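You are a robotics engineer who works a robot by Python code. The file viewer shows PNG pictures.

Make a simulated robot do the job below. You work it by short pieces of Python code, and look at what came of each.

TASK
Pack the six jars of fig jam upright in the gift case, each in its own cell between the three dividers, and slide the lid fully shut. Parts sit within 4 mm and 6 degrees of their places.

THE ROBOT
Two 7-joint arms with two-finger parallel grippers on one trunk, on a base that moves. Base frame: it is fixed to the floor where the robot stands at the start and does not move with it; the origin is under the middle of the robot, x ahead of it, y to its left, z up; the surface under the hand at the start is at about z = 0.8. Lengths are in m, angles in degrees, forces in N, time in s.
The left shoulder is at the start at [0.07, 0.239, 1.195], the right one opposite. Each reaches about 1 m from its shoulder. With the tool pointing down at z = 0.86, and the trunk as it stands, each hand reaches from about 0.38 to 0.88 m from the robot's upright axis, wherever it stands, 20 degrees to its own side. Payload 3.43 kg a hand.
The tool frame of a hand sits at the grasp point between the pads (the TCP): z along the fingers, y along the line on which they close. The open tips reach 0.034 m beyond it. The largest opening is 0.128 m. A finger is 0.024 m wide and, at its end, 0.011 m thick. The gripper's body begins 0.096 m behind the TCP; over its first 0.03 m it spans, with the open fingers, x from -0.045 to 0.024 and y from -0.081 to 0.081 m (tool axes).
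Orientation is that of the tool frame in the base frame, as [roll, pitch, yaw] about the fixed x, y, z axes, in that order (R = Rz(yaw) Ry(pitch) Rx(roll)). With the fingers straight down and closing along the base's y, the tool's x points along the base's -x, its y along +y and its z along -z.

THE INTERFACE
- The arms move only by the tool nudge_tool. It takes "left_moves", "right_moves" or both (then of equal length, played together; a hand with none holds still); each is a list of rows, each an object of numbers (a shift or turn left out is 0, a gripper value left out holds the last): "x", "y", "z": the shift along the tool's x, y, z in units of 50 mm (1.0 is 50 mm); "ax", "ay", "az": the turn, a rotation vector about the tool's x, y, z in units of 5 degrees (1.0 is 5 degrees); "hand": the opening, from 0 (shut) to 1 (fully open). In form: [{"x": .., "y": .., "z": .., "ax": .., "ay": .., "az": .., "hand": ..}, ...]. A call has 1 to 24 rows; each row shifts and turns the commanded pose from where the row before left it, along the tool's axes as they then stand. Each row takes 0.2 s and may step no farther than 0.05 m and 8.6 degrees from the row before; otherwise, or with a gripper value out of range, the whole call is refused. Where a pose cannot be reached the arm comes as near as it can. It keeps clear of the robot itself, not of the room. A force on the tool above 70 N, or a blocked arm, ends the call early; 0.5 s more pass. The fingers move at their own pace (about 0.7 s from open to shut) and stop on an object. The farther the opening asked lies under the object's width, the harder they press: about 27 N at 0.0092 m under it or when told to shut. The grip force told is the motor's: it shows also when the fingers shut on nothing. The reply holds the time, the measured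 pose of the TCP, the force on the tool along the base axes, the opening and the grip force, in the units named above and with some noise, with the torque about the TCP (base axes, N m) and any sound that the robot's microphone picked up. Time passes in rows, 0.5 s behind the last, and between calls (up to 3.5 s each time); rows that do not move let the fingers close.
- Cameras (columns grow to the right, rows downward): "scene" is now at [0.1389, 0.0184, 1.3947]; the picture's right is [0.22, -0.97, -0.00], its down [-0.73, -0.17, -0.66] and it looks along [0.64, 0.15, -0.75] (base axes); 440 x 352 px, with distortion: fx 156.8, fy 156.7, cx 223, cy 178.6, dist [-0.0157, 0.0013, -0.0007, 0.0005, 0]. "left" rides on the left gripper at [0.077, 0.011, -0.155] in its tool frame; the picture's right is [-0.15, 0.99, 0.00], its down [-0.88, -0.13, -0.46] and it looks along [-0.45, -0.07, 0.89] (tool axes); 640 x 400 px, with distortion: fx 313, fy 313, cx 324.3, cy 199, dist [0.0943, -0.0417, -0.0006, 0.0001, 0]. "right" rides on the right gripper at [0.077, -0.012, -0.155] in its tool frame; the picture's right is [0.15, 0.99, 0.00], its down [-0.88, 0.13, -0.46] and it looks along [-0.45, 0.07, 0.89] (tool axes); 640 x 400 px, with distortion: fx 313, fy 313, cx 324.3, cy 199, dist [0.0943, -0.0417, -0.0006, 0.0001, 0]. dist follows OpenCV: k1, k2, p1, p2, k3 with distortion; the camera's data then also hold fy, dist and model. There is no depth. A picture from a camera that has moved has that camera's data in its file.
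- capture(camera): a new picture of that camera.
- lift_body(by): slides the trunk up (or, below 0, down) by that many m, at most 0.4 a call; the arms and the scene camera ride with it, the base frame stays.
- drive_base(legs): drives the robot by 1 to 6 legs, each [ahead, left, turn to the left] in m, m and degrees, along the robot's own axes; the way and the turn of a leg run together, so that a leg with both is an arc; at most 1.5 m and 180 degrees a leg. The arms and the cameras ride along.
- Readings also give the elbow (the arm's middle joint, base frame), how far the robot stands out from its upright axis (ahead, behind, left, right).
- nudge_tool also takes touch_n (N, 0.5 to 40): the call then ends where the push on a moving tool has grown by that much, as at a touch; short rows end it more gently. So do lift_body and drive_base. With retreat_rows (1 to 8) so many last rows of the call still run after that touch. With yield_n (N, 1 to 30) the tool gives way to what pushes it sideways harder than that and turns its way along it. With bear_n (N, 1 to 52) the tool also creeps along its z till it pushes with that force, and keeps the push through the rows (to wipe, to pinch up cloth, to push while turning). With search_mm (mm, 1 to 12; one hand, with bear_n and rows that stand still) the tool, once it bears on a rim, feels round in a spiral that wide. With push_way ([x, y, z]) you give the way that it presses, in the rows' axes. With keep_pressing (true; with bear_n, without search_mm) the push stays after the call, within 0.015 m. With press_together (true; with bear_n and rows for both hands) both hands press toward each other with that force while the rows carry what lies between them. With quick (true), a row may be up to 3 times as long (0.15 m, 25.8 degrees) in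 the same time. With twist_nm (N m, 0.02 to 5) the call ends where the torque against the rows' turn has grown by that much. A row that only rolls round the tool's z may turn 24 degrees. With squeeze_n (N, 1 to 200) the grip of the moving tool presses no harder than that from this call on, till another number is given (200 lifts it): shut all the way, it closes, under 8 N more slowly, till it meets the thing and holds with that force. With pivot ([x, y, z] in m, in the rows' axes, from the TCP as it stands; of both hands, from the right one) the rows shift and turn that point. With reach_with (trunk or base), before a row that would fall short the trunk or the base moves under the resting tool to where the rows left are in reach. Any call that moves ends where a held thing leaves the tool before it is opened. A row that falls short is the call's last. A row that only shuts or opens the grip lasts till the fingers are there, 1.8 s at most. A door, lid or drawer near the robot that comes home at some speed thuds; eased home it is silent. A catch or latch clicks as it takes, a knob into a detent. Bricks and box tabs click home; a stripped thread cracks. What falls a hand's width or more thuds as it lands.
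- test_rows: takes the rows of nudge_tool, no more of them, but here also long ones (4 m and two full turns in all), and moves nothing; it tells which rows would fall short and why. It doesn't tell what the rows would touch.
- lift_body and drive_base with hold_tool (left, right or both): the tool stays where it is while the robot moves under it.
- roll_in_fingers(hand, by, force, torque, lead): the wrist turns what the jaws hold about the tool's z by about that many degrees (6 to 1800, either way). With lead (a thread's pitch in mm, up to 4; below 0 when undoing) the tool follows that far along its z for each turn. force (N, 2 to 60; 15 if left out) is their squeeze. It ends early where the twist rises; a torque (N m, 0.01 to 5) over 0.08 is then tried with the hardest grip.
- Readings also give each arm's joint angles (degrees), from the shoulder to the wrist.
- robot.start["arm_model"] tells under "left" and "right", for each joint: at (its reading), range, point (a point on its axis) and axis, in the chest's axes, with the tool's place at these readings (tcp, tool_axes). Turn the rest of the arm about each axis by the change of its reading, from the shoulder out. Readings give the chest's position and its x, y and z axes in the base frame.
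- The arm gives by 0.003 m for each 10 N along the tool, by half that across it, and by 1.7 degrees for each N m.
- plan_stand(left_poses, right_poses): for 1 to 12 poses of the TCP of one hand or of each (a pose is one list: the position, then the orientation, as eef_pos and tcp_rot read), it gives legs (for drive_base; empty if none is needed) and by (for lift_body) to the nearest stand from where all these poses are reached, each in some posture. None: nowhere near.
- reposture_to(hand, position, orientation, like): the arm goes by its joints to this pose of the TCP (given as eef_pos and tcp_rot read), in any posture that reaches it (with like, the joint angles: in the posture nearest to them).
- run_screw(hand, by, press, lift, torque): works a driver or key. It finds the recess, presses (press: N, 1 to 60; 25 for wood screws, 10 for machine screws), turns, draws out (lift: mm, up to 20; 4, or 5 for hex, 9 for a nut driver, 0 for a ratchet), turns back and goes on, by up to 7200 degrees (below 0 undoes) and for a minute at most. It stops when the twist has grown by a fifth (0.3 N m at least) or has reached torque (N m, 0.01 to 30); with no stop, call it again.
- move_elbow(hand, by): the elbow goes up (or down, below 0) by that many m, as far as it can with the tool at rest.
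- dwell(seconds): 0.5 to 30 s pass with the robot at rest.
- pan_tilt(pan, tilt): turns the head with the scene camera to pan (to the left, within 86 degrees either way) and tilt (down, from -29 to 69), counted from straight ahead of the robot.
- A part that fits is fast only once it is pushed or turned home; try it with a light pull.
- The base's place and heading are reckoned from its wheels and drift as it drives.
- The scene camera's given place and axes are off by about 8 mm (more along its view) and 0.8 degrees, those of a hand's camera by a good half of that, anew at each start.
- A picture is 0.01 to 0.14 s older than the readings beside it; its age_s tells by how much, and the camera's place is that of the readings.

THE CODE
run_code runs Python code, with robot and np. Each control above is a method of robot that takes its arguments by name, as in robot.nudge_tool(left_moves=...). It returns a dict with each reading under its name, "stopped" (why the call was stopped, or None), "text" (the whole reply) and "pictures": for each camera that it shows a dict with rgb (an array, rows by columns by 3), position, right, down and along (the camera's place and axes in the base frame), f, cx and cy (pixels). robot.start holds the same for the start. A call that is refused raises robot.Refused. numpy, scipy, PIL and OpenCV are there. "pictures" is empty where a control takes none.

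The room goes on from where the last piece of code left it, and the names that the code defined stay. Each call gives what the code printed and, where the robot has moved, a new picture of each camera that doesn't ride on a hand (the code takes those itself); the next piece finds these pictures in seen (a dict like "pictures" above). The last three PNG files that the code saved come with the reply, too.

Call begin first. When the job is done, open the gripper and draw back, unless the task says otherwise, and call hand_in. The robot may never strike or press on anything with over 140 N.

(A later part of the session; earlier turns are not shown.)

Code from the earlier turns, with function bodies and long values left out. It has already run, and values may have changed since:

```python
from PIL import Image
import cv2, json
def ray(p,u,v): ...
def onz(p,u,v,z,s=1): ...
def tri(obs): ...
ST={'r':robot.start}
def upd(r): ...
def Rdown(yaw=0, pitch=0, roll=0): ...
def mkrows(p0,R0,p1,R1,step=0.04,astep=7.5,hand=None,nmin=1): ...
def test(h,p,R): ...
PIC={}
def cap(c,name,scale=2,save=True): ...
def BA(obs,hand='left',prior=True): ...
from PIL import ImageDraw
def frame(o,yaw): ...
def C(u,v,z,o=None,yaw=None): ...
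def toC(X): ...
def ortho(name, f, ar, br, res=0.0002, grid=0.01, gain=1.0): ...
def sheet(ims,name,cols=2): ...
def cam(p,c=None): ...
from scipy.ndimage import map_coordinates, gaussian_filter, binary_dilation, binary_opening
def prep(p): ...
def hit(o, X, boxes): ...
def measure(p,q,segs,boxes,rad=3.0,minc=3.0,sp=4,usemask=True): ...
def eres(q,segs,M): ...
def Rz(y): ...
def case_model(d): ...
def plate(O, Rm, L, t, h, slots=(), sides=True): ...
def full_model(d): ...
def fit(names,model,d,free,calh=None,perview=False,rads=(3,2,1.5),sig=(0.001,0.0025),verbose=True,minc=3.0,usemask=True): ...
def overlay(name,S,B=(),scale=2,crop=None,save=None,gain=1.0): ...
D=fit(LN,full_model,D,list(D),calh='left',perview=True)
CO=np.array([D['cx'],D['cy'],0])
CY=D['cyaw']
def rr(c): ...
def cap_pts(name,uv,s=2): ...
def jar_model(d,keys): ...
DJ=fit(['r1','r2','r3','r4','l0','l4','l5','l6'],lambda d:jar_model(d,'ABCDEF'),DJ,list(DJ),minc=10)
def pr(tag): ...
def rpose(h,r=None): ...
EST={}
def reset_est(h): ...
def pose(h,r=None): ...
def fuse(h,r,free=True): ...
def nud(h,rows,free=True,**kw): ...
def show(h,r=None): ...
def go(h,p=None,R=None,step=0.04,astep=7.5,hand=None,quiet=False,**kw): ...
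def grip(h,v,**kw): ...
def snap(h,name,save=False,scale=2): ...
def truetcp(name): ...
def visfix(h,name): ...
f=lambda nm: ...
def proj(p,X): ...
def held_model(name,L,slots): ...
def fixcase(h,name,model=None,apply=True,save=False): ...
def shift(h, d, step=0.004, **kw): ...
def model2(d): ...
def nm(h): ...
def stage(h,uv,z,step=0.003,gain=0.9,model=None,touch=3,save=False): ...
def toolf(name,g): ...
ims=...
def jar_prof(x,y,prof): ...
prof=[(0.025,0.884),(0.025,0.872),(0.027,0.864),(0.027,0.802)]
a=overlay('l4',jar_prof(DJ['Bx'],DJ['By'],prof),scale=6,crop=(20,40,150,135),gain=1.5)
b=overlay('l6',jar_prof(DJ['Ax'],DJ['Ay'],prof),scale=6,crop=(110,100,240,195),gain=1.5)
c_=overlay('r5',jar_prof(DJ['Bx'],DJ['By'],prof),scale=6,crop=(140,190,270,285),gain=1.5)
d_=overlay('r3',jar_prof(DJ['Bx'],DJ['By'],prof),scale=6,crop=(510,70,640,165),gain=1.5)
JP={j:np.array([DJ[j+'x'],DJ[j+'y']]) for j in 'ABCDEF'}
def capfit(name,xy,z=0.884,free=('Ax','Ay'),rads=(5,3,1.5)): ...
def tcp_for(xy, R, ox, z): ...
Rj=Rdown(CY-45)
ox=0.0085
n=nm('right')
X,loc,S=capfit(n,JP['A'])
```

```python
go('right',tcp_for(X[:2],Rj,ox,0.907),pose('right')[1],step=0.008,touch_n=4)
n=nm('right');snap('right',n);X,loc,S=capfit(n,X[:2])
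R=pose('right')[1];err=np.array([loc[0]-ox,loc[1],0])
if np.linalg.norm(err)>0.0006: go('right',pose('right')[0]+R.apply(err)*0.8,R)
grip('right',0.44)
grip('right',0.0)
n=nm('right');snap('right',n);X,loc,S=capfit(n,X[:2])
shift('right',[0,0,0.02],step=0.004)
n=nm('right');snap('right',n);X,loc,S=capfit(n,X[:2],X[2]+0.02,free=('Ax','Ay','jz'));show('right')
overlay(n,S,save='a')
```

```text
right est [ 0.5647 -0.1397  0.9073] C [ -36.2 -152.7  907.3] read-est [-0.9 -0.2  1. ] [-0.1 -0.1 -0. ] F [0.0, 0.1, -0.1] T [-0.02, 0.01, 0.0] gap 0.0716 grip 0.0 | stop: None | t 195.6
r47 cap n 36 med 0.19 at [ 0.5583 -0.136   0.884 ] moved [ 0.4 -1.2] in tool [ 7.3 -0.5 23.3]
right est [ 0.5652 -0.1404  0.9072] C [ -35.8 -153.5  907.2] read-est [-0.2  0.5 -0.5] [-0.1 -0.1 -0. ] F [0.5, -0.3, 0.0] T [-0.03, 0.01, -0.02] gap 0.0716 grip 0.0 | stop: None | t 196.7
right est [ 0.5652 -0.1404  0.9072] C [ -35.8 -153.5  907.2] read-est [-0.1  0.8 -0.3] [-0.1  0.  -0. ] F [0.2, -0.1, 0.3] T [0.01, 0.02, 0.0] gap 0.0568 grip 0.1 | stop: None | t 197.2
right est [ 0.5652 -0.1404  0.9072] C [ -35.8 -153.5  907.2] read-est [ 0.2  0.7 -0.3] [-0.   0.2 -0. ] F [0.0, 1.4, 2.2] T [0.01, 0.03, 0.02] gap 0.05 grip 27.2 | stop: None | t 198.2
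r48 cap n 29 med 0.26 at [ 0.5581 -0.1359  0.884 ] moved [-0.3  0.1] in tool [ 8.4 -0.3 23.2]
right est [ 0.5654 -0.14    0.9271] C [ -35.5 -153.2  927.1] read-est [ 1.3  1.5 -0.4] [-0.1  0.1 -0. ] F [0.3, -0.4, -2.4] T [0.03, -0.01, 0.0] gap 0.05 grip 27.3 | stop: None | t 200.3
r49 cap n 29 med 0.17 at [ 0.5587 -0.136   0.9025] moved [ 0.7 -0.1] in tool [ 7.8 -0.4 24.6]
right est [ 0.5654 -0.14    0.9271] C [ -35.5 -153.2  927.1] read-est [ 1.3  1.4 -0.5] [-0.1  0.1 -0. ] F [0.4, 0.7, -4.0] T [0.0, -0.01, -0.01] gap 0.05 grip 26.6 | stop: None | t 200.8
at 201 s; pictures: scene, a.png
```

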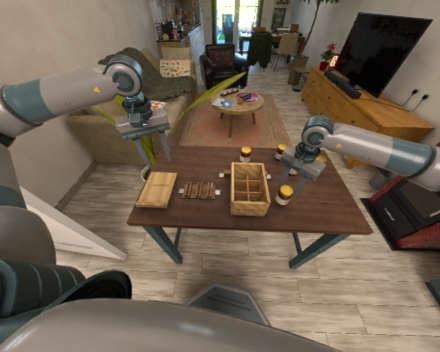

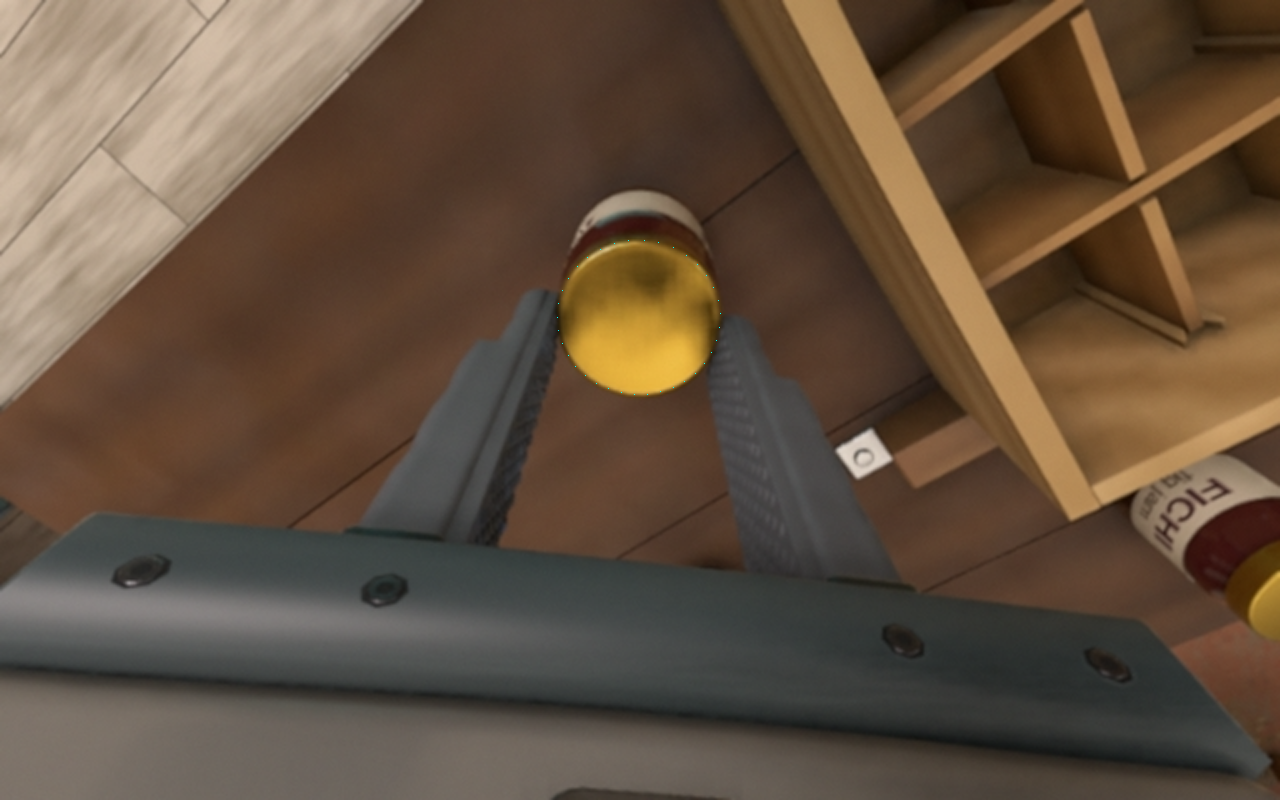

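```python
OCC=[]
def cmodel(d):
    S,B=case_model(d);B=list(B)
    if HELD.get('h'):
        t,R=pose(HELD['h']);c0=t+R.apply(HELD['loc'])
        for a in(0,30,60): B.append((c0,Rz(a),(-0.028,-0.012,-0.085),(0.028,0.012,0.001)));B.append((c0,Rz(a+90),(-0.028,-0.012,-0.085),(0.028,0.012,0.001)))
    return S,B
HELD=dict(h='right',loc=np.array([0.0084,-0.0003,0.0232]))
def refcase(names):
    global CO,CY
    for n in names:PIC[n].pop('dp',None)
    d=fit(names,case_model,D,['cx','cy','cyaw'],perview=True,sig=(0.0007,0.002),verbose=False,rads=(4,2,1.5))
    print('case moved',round((d['cx']-D['cx'])*1e3,1),round((d['cy']-D['cy'])*1e3,1),round(d['cyaw']-D['cyaw'],2))
    D.update(d);CO=np.array([D['cx'],D['cy'],0]);CY=D['cyaw']
def cell_tcp(cell,R,z):
    p=C(cell[0],cell[1],0)-R.apply(HELD['loc']);p[2]=z;return p
shift('right',[0,0,0.115],step=0.025)
cell=(-0.0645,0.032)
go('right',cell_tcp(cell,Rj,1.04),Rj,step=0.025)
n1=nm('right');snap('right',n1)
go('right',cell_tcp(cell,Rj,1.025),pose('right')[1])
n2=nm('right');snap('right',n2)
refcase([n1,n2,'r49','r47'])
n=nm('right');t,R=fixcase('right',n,cmodel)
X,loc,S=capfit(n,(t+R.apply(HELD['loc']))[:2],t[2]-0.0232)
print('jar in case',toC(X)*1e3)
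overlay(n,S+case_model(D)[0],save='a')
```

```text
right est [ 0.5655 -0.1397  1.0419] C [ -35.4 -152.9 1041.9] read-est [ 0.1  1.3 -0.7] [-0.1  0.1 -0. ] F [0.7, 0.0, -2.9] T [-0.01, -0.02, 0.01] gap 0.05 grip 26.4 | stop: None | t 202.6
right est [0.5092 0.0323 1.0403] C [ -58.3   26.6 1040.3] read-est [0.  0.8 0.5] [ 0.   0.2 -0.1] F [0.4, 0.0, -2.9] T [-0.02, -0.06, -0.01] gap 0.05 grip 26.3 | stop: None | t 204.7
right est [0.5092 0.0319 1.0251] C [ -58.3   26.2 1025.1] read-est [ 0.2 -0.1  0.2] [-0.1  0.2 -0. ] F [1.0, -1.1, -2.5] T [0.0, 0.0, -0.01] gap 0.05 grip 26.9 | stop: None | t 205.9
case moved 0.5 0.8 -0.28
r52 n 279 med 0.11 tcp in case [ -58.42   25.25 1025.25] yaw -44.71 tilt [-0.04 -0.01]
visfix [0.61 0.1  0.18] [-0.01 -0.01  0.04]
r52 cap n 24 med 0.18 at [0.5028 0.0365 1.0021] moved [0.  0.1] in tool [ 8.4 -0.2 23.2]
jar in case [ -64.5527   31.0124 1002.0505]
at 207 s; pictures: scene, a.png
```

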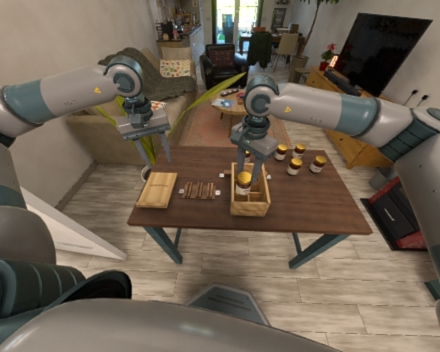

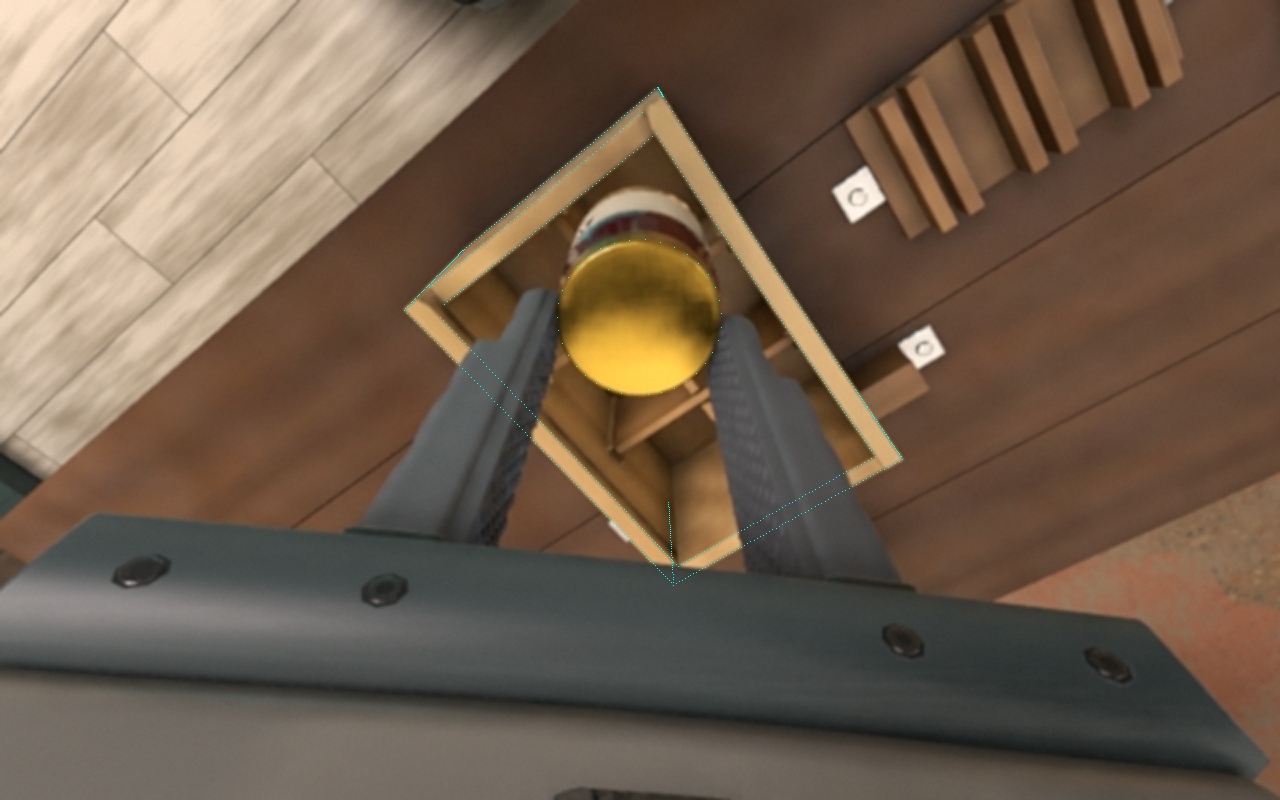

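```python
def foot(name):
    # rear-most bright edge of the label, along the picture's columns
    p=PIC[name];rgb=p['rgb'].astype(float);b=gaussian_filter(rgb[...,2],0.6);out=[]
    return b
ims=[Image.fromarray(cv2.resize(PIC[n]['rgb'][80:210,260:380],None,fx=4,fy=4,interpolation=cv2.INTER_CUBIC)) for n in('r48','r49','r50','r52')]
for im in ims:
    d=ImageDraw.Draw(im)
    for y in(60,160,470):d.line([0,y,480,y],fill=(0,255,255))
sheet(ims,'a',4)
for n in('r48','r49','r50','r51','r52'):
    print(n,foot(n)[88:112,318:323].mean(1).round(0))
```

```text
r48 [ 41.  41.  40.  39.  35.  28.  37.  66.  93. 105. 109. 113. 115. 116. 116. 115. 105.  86.  66.  48.  30.  18.  15.  15.]
r49 [ 39.  39.  38.  37.  34.  30.  41.  74. 104. 116. 118. 119. 120. 120. 119. 117. 107.  86.  64.  45.  28.  17.  14.  13.]
r50 [ 31.  31.  31.  31.  37.  52.  69.  95. 122. 133. 135. 135. 135. 134. 133. 130. 118.  91.  63.  47.  41.  39.  39.  40.]
r51 [ 31.  31.  30.  30.  37.  52.  71.  97. 122. 133. 136. 136. 136. 135. 134. 131. 119.  92.  64.  47.  40.  39.  38.  39.]
r52 [ 35.  34.  34.  34.  40.  57.  77. 105. 132. 144. 147. 148. 148. 147. 146. 143. 129. 101.  71.  52.  44.  42.  42.  43.]
at 207 s; pictures: a.png
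```

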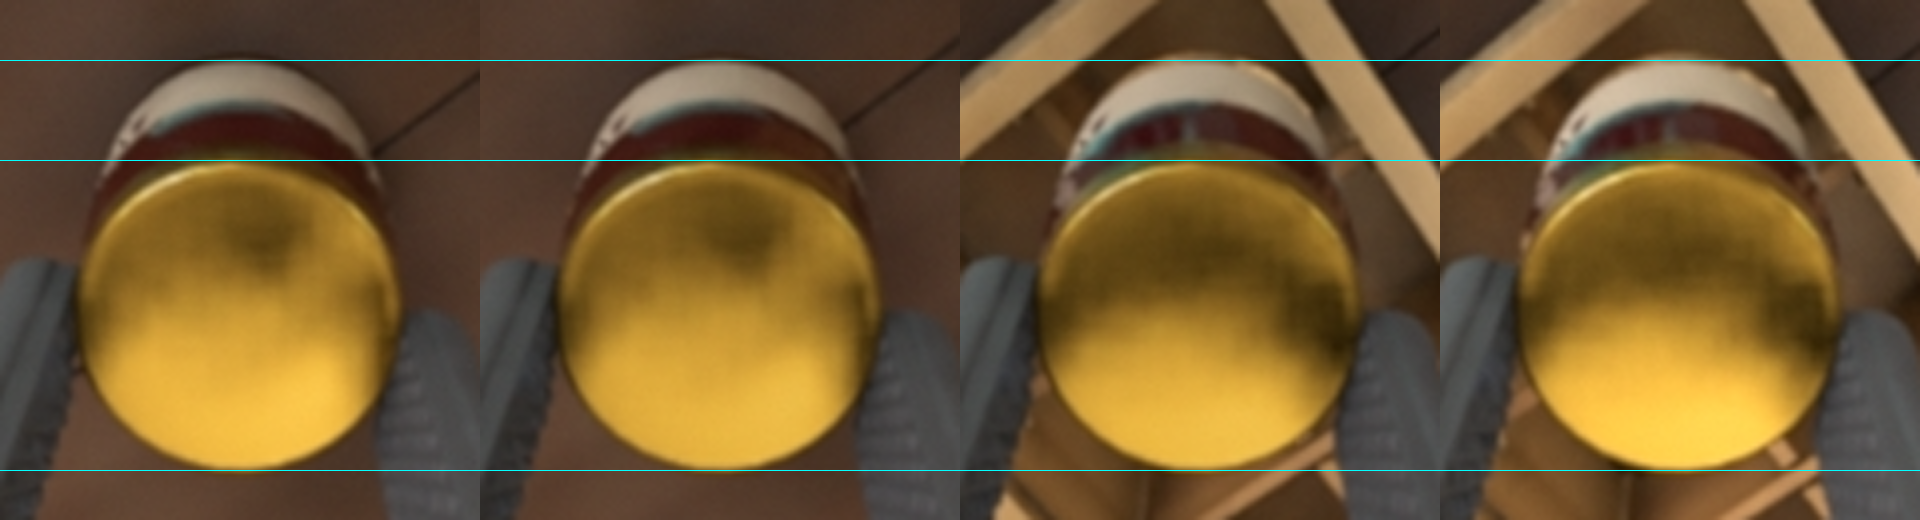

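```python
def jstage(h,cell,z,gain=0.7,touch=2.5,step=0.004,fix=True):
    p,R=pose(h);tt=toC(cell_tcp(cell,R,z));t=toC(p)
    r=shift(h,[(tt[0]-t[0])*gain,(tt[1]-t[1])*gain,z-t[2]],step=step,touch_n=touch,quiet=True)
    n=nm(h);snap(h,n);F=ST['r'][h+'_contact_force']
    _=fit([n],cmodel,D,[],perview=True,sig=(0.001,0.0012),verbose=False)
    p=PIC[n];S,B=cmodel(D);M=measure(p,cam(p),S,B,1.5);e=eres(cam(p),S,M)
    t,R=truetcp(n);E=EST[h];dv=t-E['p']
    if fix and len(M)>100: E['p'],E['R']=t,R;E['P']=np.eye(3)*0.2e-3**2;E['Pr']=0.06**2
    print(n,'n',len(M),'med %.2f'%np.median(np.abs(e)),'jar-cell',((toC(t+R.apply(HELD['loc']))[:2]-cell)*1e3).round(1),'z %.4f'%t[2],'dv',(dv*1e3).round(1),'tilt',np.degrees(R.apply([0,0,1])[:2]).round(2),'F',F,'gap',ST['r'][h+'_finger_gap'])
    return r['stopped']
for z in(1.019,0.988,0.965,0.947,0.922):
    if jstage('right',cell,z): break
else:
    jstage('right',cell,0.9135,gain=0,step=0.001,touch=3)
cap('right','a')
```

```text
r53 n 280 med 0.13 jar-cell [-0.3  0. ] z 1.0188 dv [-0.2  0.2 -0.2] tilt [-0.04  0.  ] F [-0.2, 0.9, -3.0] gap 0.05
r54 n 281 med 0.11 jar-cell [-0.3 -0.6] z 0.9880 dv [-0.  -0.6 -0. ] tilt [-0.05 -0.01] F [0.2, 0.4, -2.8] gap 0.05
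r55 n 286 med 0.12 jar-cell [0.3 0.4] z 0.9645 dv [ 0.4  0.6 -0.5] tilt [-0.07  0.  ] F [0.4, 0.2, -1.4] gap 0.05
r56 n 298 med 0.11 jar-cell [0.1 0.8] z 0.9478 dv [-0.1  0.7  0.8] tilt [-0.08 -0.01] F [-0.6, -0.4, -2.8] gap 0.05
r57 n 316 med 0.11 jar-cell [-0.6 -0.7] z 0.9222 dv [-0.3 -1.   0.1] tilt [-0.13  0.  ] F [-0.4, -0.4, -3.4] gap 0.05
right est [0.5094 0.0322 0.9154] C [-58.8  25.6 915.4] read-est [-0.3  0.6  0. ] [0.  0.1 0. ] F [-0.3, -0.6, -2.5] T [-0.01, -0.02, 0.0] gap 0.05 grip 27.2 | stop: stopped in row 9 (right hand): the force on the tool changed by as much as was asked; the commanded pose now lies on the row's line, as far along as the tool got | t 220.5
r58 n 325 med 0.09 jar-cell [-0.  -1.2] z 0.9151 dv [ 0.6 -0.4 -0.3] tilt [-0.13  0.01] F [0.6, 0.0, -3.2] gap 0.05
at 221 s; pictures: scene, a.png
```

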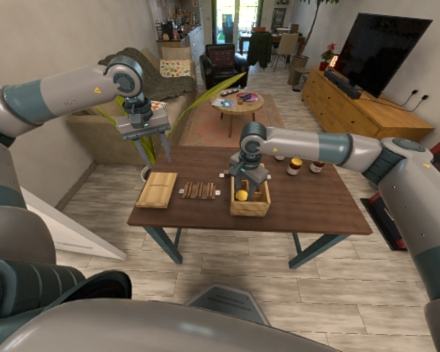

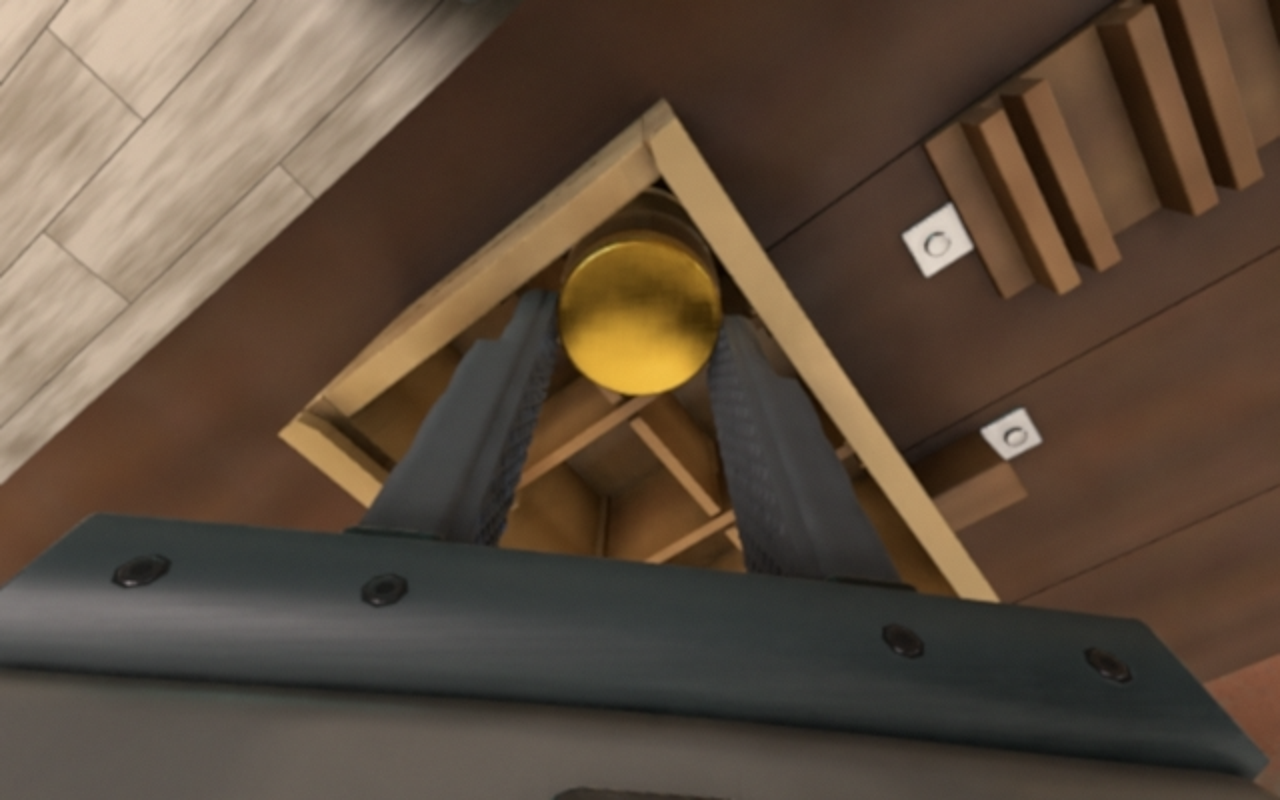

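```python
shift('right',[0,0,-0.0008]);upd(robot.dwell(seconds=0.5));show('right')
grip('right',0.425)
HELD['h']=None
r=shift('right',[0,0,0.04],step=0.005,touch_n=4)
shift('right',[0,0,0.06],step=0.02)
n=nm('right');t,R=fixcase('right',n,cmodel)
X,loc,S=capfit(n,C(*cell,0)[:2],0.892);print(toC(X)*1e3)
overlay(n,S,save='a')
```

```text
right est [0.5099 0.0319 0.9143] C [-58.4  25.2 914.3] read-est [-0.9  1.4  1. ] [-0.  0.  0.] F [-0.6, -0.6, -0.8] T [-0.1, -0.02, 0.0] gap 0.05 grip 26.8 | stop: None | t 221.8
right est [0.5099 0.0319 0.9143] C [-58.4  25.2 914.3] read-est [-0.9  1.4  1. ] [-0.  0.  0.] F [-0.5, -0.4, -0.6] T [-0.07, -0.04, 0.03] gap 0.05 grip 27.2 | stop: None | t 222.3
right est [0.5099 0.0319 0.9143] C [-58.4  25.2 914.3] read-est [-0.2 -0.1 -0.7] [-0.2  0.1 -0.2] F [0.3, 0.3, 0.5] T [0.0, 0.0, 0.01] gap 0.0552 grip 0.1 | stop: None | t 223.1
right est [0.5098 0.032  0.9544] C [-58.4  25.2 954.4] read-est [-1.   0.6  0.5] [-0.1  0.1 -0.2] F [0.1, 0.5, -0.2] T [0.0, 0.0, 0.04] gap 0.0552 grip 0.0 | stop: None | t 225.4
right est [0.5098 0.032  1.0144] C [ -58.4   25.2 1014.4] read-est [-0.1  0.  -0.1] [-0.1  0.1 -0.2] F [0.5, -0.3, -0.8] T [-0.02, -0.01, 0.02] gap 0.0552 grip 0.1 | stop: None | t 226.6
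r59 n 291 med 0.12 tcp in case [ -57.76   25.13 1013.88] yaw -44.71 tilt [-0.11 -0.03]
visfix [ 0.69  0.02 -0.5 ] [-0.03 -0.03  0.01]
r59 cap n 35 med 0.17 at [0.5025 0.037  0.892 ] moved [-0.2 -0.5] in tool [  9.3  -0.2 121.9]
[-64.7574  31.5616 892.    ]
at 227 s; pictures: scene, a.png
```

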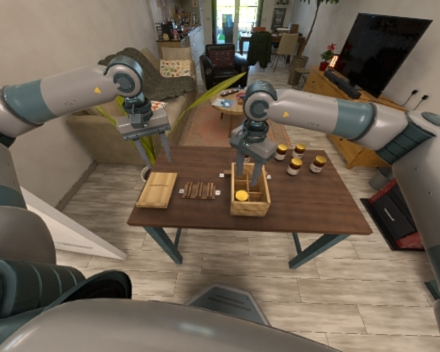

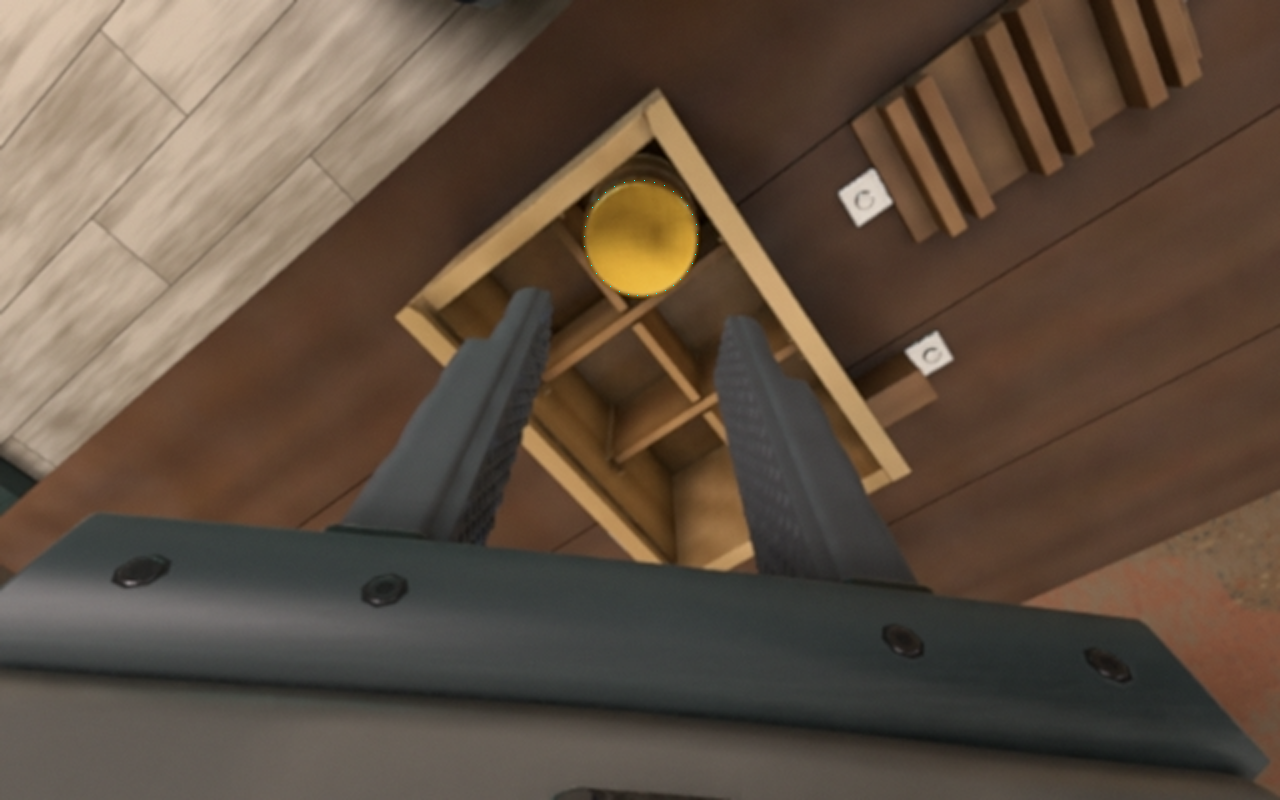

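```python
PLACED=[toC(X)[:2]]
def margins(cell,psi,ox,gap=0.050,nb=None):
    nb=PLACED if nb is None else nb
    fw=np.array([np.cos(np.radians(psi)),np.sin(np.radians(psi))]);sd=np.array([-fw[1],fw[0]])
    t=np.array(cell)+fw*ox;mw=1;mn=1
    for s in(1,-1):
        for a in(-0.012,0.012):
            q=t+fw*a+sd*s*(gap/2+0.011);mw=min(mw,0.095-abs(q[0]),0.0625-abs(q[1]))
        for c0 in nb:
            d=c0-t;a=d@fw;b=s*(d@sd);da=max(abs(a)-0.012,0);db=max(gap/2-b,b-gap/2-0.011,0);mn=min(mn,np.hypot(da,db)-0.0255)
    return mw,mn
def best(c0,psi0,sg):
    out=[]
    for su in np.arange(-1.25,1.3,0.25):
        for sv in np.arange(-1.25,1.3,0.25):
            for dp in range(-15,16,1):
                for o in(0.0075,0.008,0.0085,0.009):
                    cc=(c0[0]+su*1e-3,c0[1]+sv*1e-3);m=margins(cc,psi0+dp,sg*o)
                    out.append((min(m)-0.15*np.hypot(su,sv)*1e-3-0.2*(o-0.0075),cc,psi0+dp,sg*o,m))
    return max(out,key=lambda x:x[0])
b=best((-0.065,-0.0325),-135,-1);print(b)
def pick(j,Rj,ox,h='right'):
    go(h,tcp_for(JP[j],Rj,ox,1.03),Rj,hand=0.56,step=0.035,quiet=True)
    go(h,tcp_for(JP[j],Rj,ox,0.95),Rj)
    n=nm(h);snap(h,n);X,loc,S=capfit(n,JP[j],rads=(8,5,3,1.5))
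    if np.linalg.norm(X[:2]-JP[j])>0.008: overlay(n,S,save='a');raise Exception('far')
    r=go(h,tcp_for(X[:2],pose(h)[1],ox,0.907),pose(h)[1],step=0.008,touch_n=4)
    if r['stopped']: raise Exception('touch')
    for k in range(3):
        n=nm(h);snap(h,n);X,loc,S=capfit(n,X[:2])
        R=pose(h)[1];err=np.array([loc[0]-ox,loc[1],0])
        if abs(err[0])<0.0005 and abs(err[1])<0.001: break
        go(h,pose(h)[0]+R.apply(err)*0.75,R,quiet=True)
    grip(h,0.44);grip(h,0.0)
    n=nm(h);snap(h,n);X,loc,S=capfit(n,X[:2])
    HELD.update(h=h,loc=loc)
    shift(h,[0,0,0.02],step=0.004)
    n=nm(h);snap(h,n);X,loc,S=capfit(n,X[:2],X[2]+0.02);show(h)
    overlay(n,S,save='a')
cell,psi,ox=b[1:4];Rj=Rdown(CY+psi)
pick('C',Rj,ox)
```

```text
(np.float64(0.001902060069700137), (np.float64(-0.06375), np.float64(-0.03275)), -133, -0.008, (np.float64(0.0021932733014598665), np.float64(0.0022146261966744726)))
right est [ 0.7739 -0.1887  0.9505] C [ 160.7 -240.2  950.5] read-est [-1.3  0.7  0.8] [-0.3  0.2 -0.2] F [-0.2, 0.6, 0.7] T [0.0, -0.03, -0.02] gap 0.0718 grip 0.0 | stop: None | t 231.1
r60 cap n 36 med 0.16 at [ 0.7705 -0.1954  0.884 ] moved [0.1 0.5] in tool [-7.4  0.7 66.5]
right est [ 0.7747 -0.1885  0.9071] C [ 161.5 -240.1  907.1] read-est [-0.2  0.4  0.2] [-0.3  0.2 -0.1] F [-1.0, 0.7, 0.1] T [-0.02, -0.02, 0.03] gap 0.0718 grip 0.0 | stop: None | t 233.9
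r61 cap n 36 med 0.13 at [ 0.768  -0.1958  0.884 ] moved [-2.6 -0.4] in tool [-9.8 -1.8 23.1]
r62 cap n 36 med 0.13 at [ 0.7681 -0.1963  0.884 ] moved [ 0.1 -0.5] in tool [-9.1 -0.4 23.2]
r63 cap n 36 med 0.14 at [ 0.7683 -0.1958  0.884 ] moved [0.2 0.5] in tool [-7.6 -0.4 23. ]
right est [ 0.7727 -0.1896  0.907 ] C [ 159.4 -240.8  907. ] read-est [ 0.3 -1.4  0.5] [-0.3  0.2 -0.2] F [0.7, -0.7, 0.5] T [0.01, 0.03, 0.0] gap 0.0567 grip 0.0 | stop: None | t 237.6
right est [ 0.7727 -0.1896  0.907 ] C [ 159.4 -240.8  907. ] read-est [ 0.3 -1.2  0.7] [-0.1 -0.2 -0.1] F [1.5, -0.2, 3.0] T [-0.02, 0.0, -0.01] gap 0.0498 grip 27.1 | stop: None | t 238.3
r64 cap n 26 med 0.11 at [ 0.7683 -0.1952  0.884 ] moved [0.  0.6] in tool [-7.1 -0.7 23. ]
right est [ 0.7728 -0.1894  0.9268] C [ 159.5 -240.7  926.8] read-est [ 0.6  0.6 -1.3] [-0.1 -0.1 -0.1] F [0.0, -0.4, -2.5] T [0.02, -0.01, 0.02] gap 0.0498 grip 27.0 | stop: None | t 240.3
r65 cap n 26 med 0.20 at [ 0.7685 -0.195   0.904 ] moved [0.1 0.2] in tool [-7.  -0.7 22.8]
right est [ 0.7728 -0.1894  0.9268] C [ 159.5 -240.7  926.8] read-est [ 0.7  0.4 -1.1] [-0.1 -0.1 -0.1] F [0.0, -0.1, -2.3] T [0.03, 0.02, 0.0] gap 0.0498 grip 26.9 | stop: None | t 240.8
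at 241 s; pictures: scene, a.png
```

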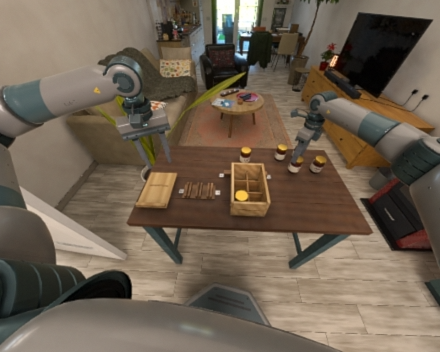

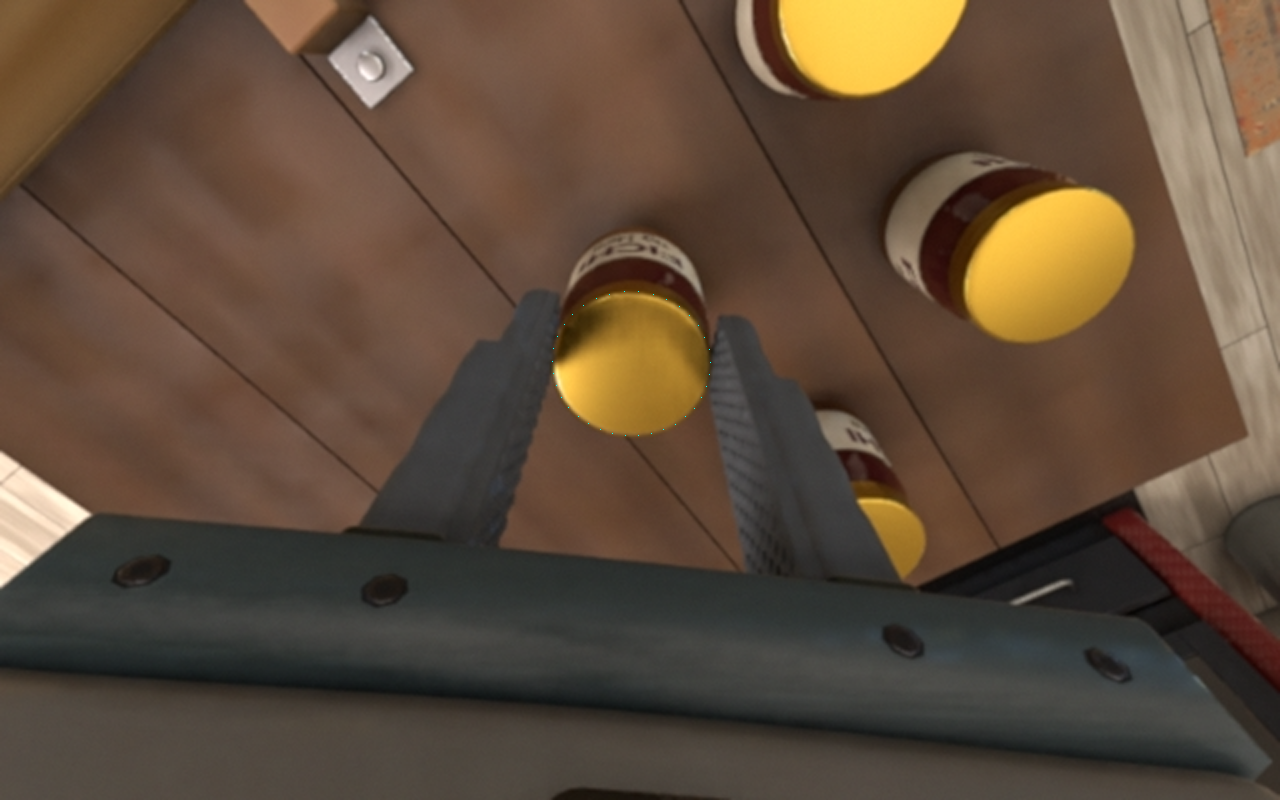

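```python
def best2(c0,psi0,ox,rng=12):
    out=[]
    for su in np.arange(-1.25,1.3,0.25):
        for sv in np.arange(-1.25,1.3,0.25):
            for dp in range(-rng,rng+1,1):
                cc=(c0[0]+su*1e-3,c0[1]+sv*1e-3);m=margins(cc,psi0+dp,ox)
                out.append((min(min(m),0.003)-0.15*np.hypot(su,sv)*1e-3-abs(dp)*1e-6,cc,psi0+dp,m))
    b=max(out,key=lambda x:x[0]);print('plan',np.array(b[1])*1e3,b[2],np.array(b[3])*1e3);return b[1],b[2]
def place(c0,psi0,h='right'):
    cell,psi=best2(c0,psi0,HELD['loc'][0]);Rj=Rdown(CY+psi);cell=np.array(cell)
    p,R=pose(h);go(h,[p[0],p[1],1.04],R,step=0.025,quiet=True)
    go(h,cell_tcp(cell,Rj,1.04),Rj,step=0.025,astep=6)
    n=nm(h);snap(h,n);_=fit([n],cmodel,D,[],perview=True,sig=(0.003,0.002),verbose=False,rads=(6,3,1.5));visfix(h,n)
    t,R=pose(h);X,loc,S=capfit(n,(t+R.apply(HELD['loc']))[:2],t[2]-HELD['loc'][2])
    if np.linalg.norm(loc-HELD['loc'])>0.0012: overlay(n,S,save='a');raise Exception('slipped')
    zf=0.892+HELD['loc'][2]
    for z in(zf+0.113,zf+0.104,zf+0.073,zf+0.05,zf+0.032,zf+0.018,zf+0.006):
        if jstage(h,cell,z,gain=0.6): cap(h,'a');return cell,False
    jstage(h,cell,zf-0.0012,gain=0,step=0.0008,touch=5)
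    show(h);cap(h,'a')
    return cell,True
cell,ok=place((-0.065,-0.0325),-135)
```

```text
plan [-63.75 -32.  ] -134 [1.9755 1.866 ]
right est [ 0.5194 -0.0197  1.04  ] C [ -58.5  -27.3 1040. ] read-est [-0.3 -0.  -0. ] [-0.1 -0.1 -0.1] F [0.0, -0.4, -2.0] T [0.05, 0.0, -0.03] gap 0.0498 grip 27.2 | stop: None | t 245.4
visfix [ 1.81 -0.38 -0.13] [-0.02 -0.04 -0.15]
r66 cap n 21 med 0.14 at [ 0.5165 -0.0256  1.0168] moved [-0.2  0.1] in tool [-7.2 -0.9 23. ]
r67 n 205 med 0.10 jar-cell [-0.   0.3] z 1.0277 dv [-0.6  0.4 -0.3] tilt [ 0.06 -0.05] F [0.7, 1.0, -2.3] gap 0.0498
r68 n 209 med 0.10 jar-cell [ 0.  -0.2] z 1.0186 dv [ 0.3 -0.2 -0.4] tilt [ 0.08 -0.06] F [0.2, -0.1, -2.6] gap 0.0498
r69 n 218 med 0.06 jar-cell [-0.2 -0.9] z 0.9890 dv [ 0.1 -0.8  0.8] tilt [ 0.07 -0.09] F [0.0, 0.3, -2.4] gap 0.0498
r70 n 121 med 0.07 jar-cell [-0.1 -0.5] z 0.9646 dv [ 0.3 -0.3 -0.5] tilt [ 0.08 -0.09] F [0.1, 0.0, -3.4] gap 0.0498
r71 n 286 med 0.09 jar-cell [1.4 1.7] z 0.9480 dv [1.1 2.  0.8] tilt [ 0.07 -0.06] F [-0.1, 0.0, -1.8] gap 0.0498
r72 n 321 med 0.10 jar-cell [0.2 0.6] z 0.9324 dv [-0.1 -0.1 -0.6] tilt [ 0.05 -0.03] F [-0.4, -0.1, -2.9] gap 0.0498
r73 n 330 med 0.11 jar-cell [-0.1 -0. ] z 0.9204 dv [-0.  -0.4 -0.7] tilt [ 0.   -0.02] F [1.0, 0.0, -2.8] gap 0.0498
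r74 n 324 med 0.11 jar-cell [-0.7 -0.4] z 0.9155 dv [-0.4 -0.5  1.4] tilt [ 0.01 -0.02] F [0.6, 0.6, -0.6] gap 0.0498
right est [ 0.519  -0.0202  0.9155] C [-59.  -27.8 915.5] read-est [-2.3  0.8  1.3] [-0.  -0.2  0. ] F [0.6, 0.6, -0.6] T [0.03, -0.01, 0.01] gap 0.0498 grip 27.2 | stop: None | t 262.2
at 262 s; pictures: scene, a.png
```

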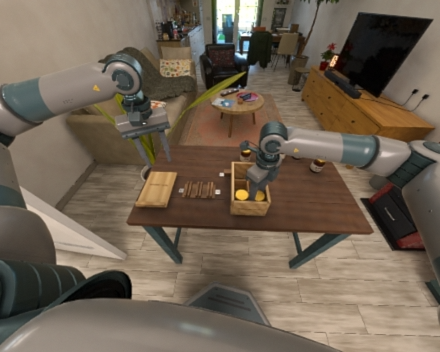

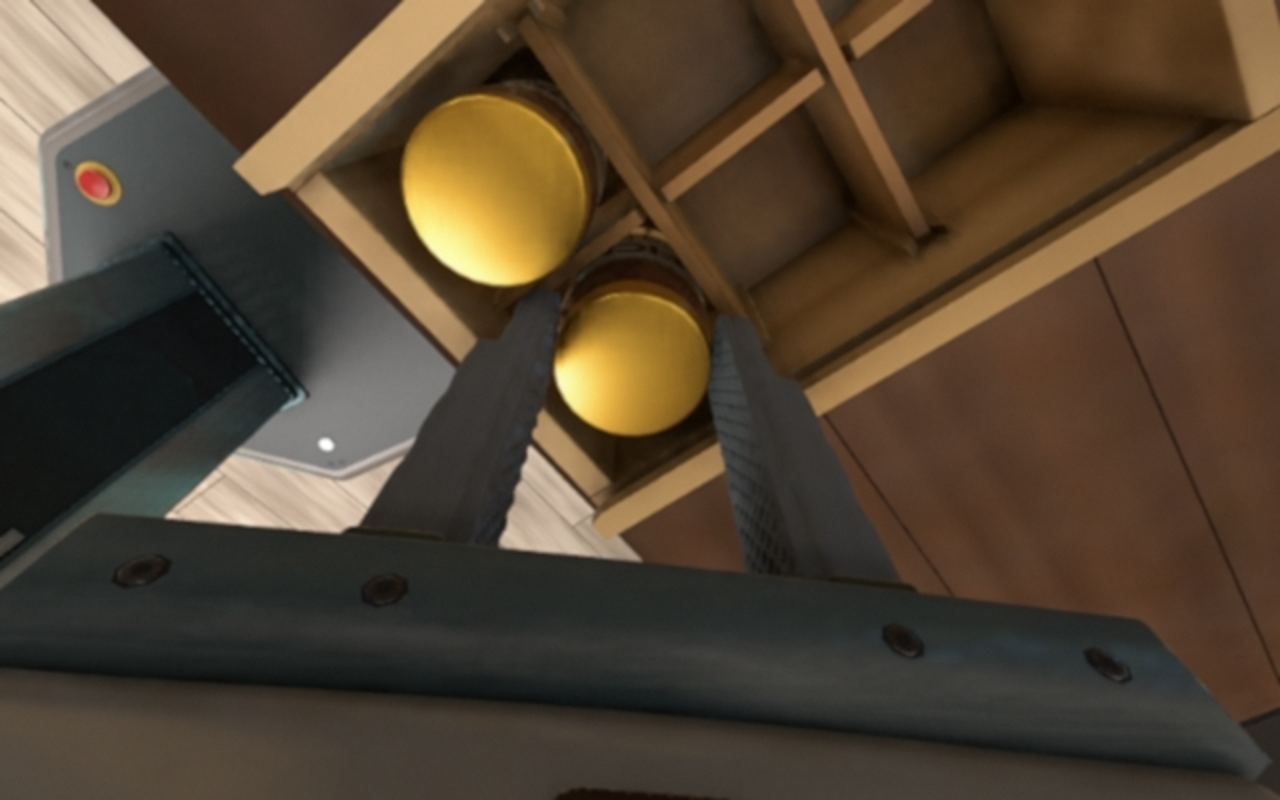

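```python
def release(cell,h='right',op=0.42):
    grip(h,op);HELD['h']=None
    r=shift(h,[0,0,0.04],step=0.005,touch_n=4)
    if r['stopped']: raise Exception('touch on the way up')
    shift(h,[0,0,0.075],step=0.02,quiet=True)
    n=nm(h);t,R=fixcase(h,n,cmodel);PLACED.append(np.array(cell));SS=[]
    for i,c0 in enumerate(PLACED):
        X,loc,S=capfit(n,C(*c0,0)[:2],0.892,rads=(3,1.5));PLACED[i]=toC(X)[:2];SS+=S
    print('placed',(np.array(PLACED)*1e3).round(1).tolist())
    overlay(n,SS,save='b')
release(cell)
pick('F',Rdown(CY-100),0.0082)
```

```text
right est [ 0.519  -0.0202  0.9155] C [-59.  -27.8 915.5] read-est [-2.2  1.   0.9] [-0.1 -0.2  0. ] F [0.2, 0.1, 0.4] T [0.01, 0.02, 0.02] gap 0.0538 grip 0.1 | stop: None | t 263.1
right est [ 0.5189 -0.0202  0.9554] C [-59.1 -27.7 955.4] read-est [-1.4  0.6 -1.4] [-0.  -0.2  0. ] F [1.0, 0.2, 0.2] T [0.02, -0.04, -0.01] gap 0.0538 grip 0.2 | stop: None | t 265.4
r75 n 268 med 0.10 tcp in case [ -59.66  -27.07 1028.46] yaw -134.22 tilt [ 0.   -0.02]
visfix [-0.27  0.35 -1.62] [-0.    0.01  0.  ]
r75 cap n 36 med 0.18 at [0.5033 0.0368 0.892 ] moved [ 0.8 -0.2] in tool [ 38.8 -43.8 136.4]
r75 cap n 36 med 0.16 at [ 0.5147 -0.0262  0.892 ] moved [-0.4 -0.9] in tool [ -7.3   0.6 136.5]
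placed [[-64.0, 31.2], [-64.3, -32.8]]
right est [ 0.8166 -0.3248  0.9501] C [ 177.7 -381.8  950.1] read-est [-0.4 -0.6  0.1] [ 0.  -0.1  0.1] F [-0.1, 0.8, -1.2] T [-0.02, -0.02, -0.05] gap 0.0717 grip 0.0 | stop: None | t 272.1
r76 cap n 36 med 0.13 at [ 0.8158 -0.3164  0.884 ] moved [-1.  -0.2] in tool [ 8.4 -0.7 66.1]
right est [ 0.816  -0.3246  0.9073] C [ 177.1 -381.4  907.3] read-est [0.3 0.1 0.7] [ 0.  -0.2  0.1] F [0.1, -1.2, 0.2] T [0.01, -0.01, 0.0] gap 0.0717 grip 0.1 | stop: None | t 274.9
r77 cap n 29 med 0.25 at [ 0.8154 -0.3166  0.884 ] moved [-0.4 -0.2] in tool [ 8.  -0.5 23.3]
right est [ 0.816  -0.3246  0.9073] C [ 177.1 -381.4  907.3] read-est [0.4 0.1 0.6] [ 0.  -0.1  0.1] F [-0.1, 0.8, 0.5] T [0.01, 0.01, 0.01] gap 0.0565 grip 0.0 | stop: None | t 275.9
right est [ 0.816  -0.3246  0.9073] C [ 177.1 -381.4  907.3] read-est [0.6 0.1 0.7] [ 0.  -0.1  0.1] F [-0.3, 1.3, 0.6] T [0.02, 0.0, 0.0] gap 0.0496 grip 27.0 | stop: None | t 276.9
r78 cap n 25 med 0.22 at [ 0.8156 -0.3165  0.884 ] moved [0.2 0.1] in tool [ 8.1 -0.4 23.3]
right est [ 0.8163 -0.3249  0.9272] C [ 177.4 -381.8  927.2] read-est [ 1.1 -0.8 -0.1] [-0.1 -0.   0.1] F [-0.2, -0.4, -3.1] T [0.0, -0.02, -0.02] gap 0.0496 grip 27.1 | stop: None | t 279.0
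r79 cap n 25 med 0.23 at [ 0.8159 -0.3168  0.904 ] moved [ 0.3 -0.3] in tool [ 8.1 -0.4 23.2]
right est [ 0.8163 -0.3249  0.9272] C [ 177.4 -381.8  927.2] read-est [ 1.2 -0.6 -0. ] [-0.1 -0.   0.1] F [0.3, 0.1, -2.4] T [-0.02, 0.01, 0.02] gap 0.0496 grip 27.4 | stop: None | t 279.5
at 280 s; pictures: scene, b.png, a.png
```

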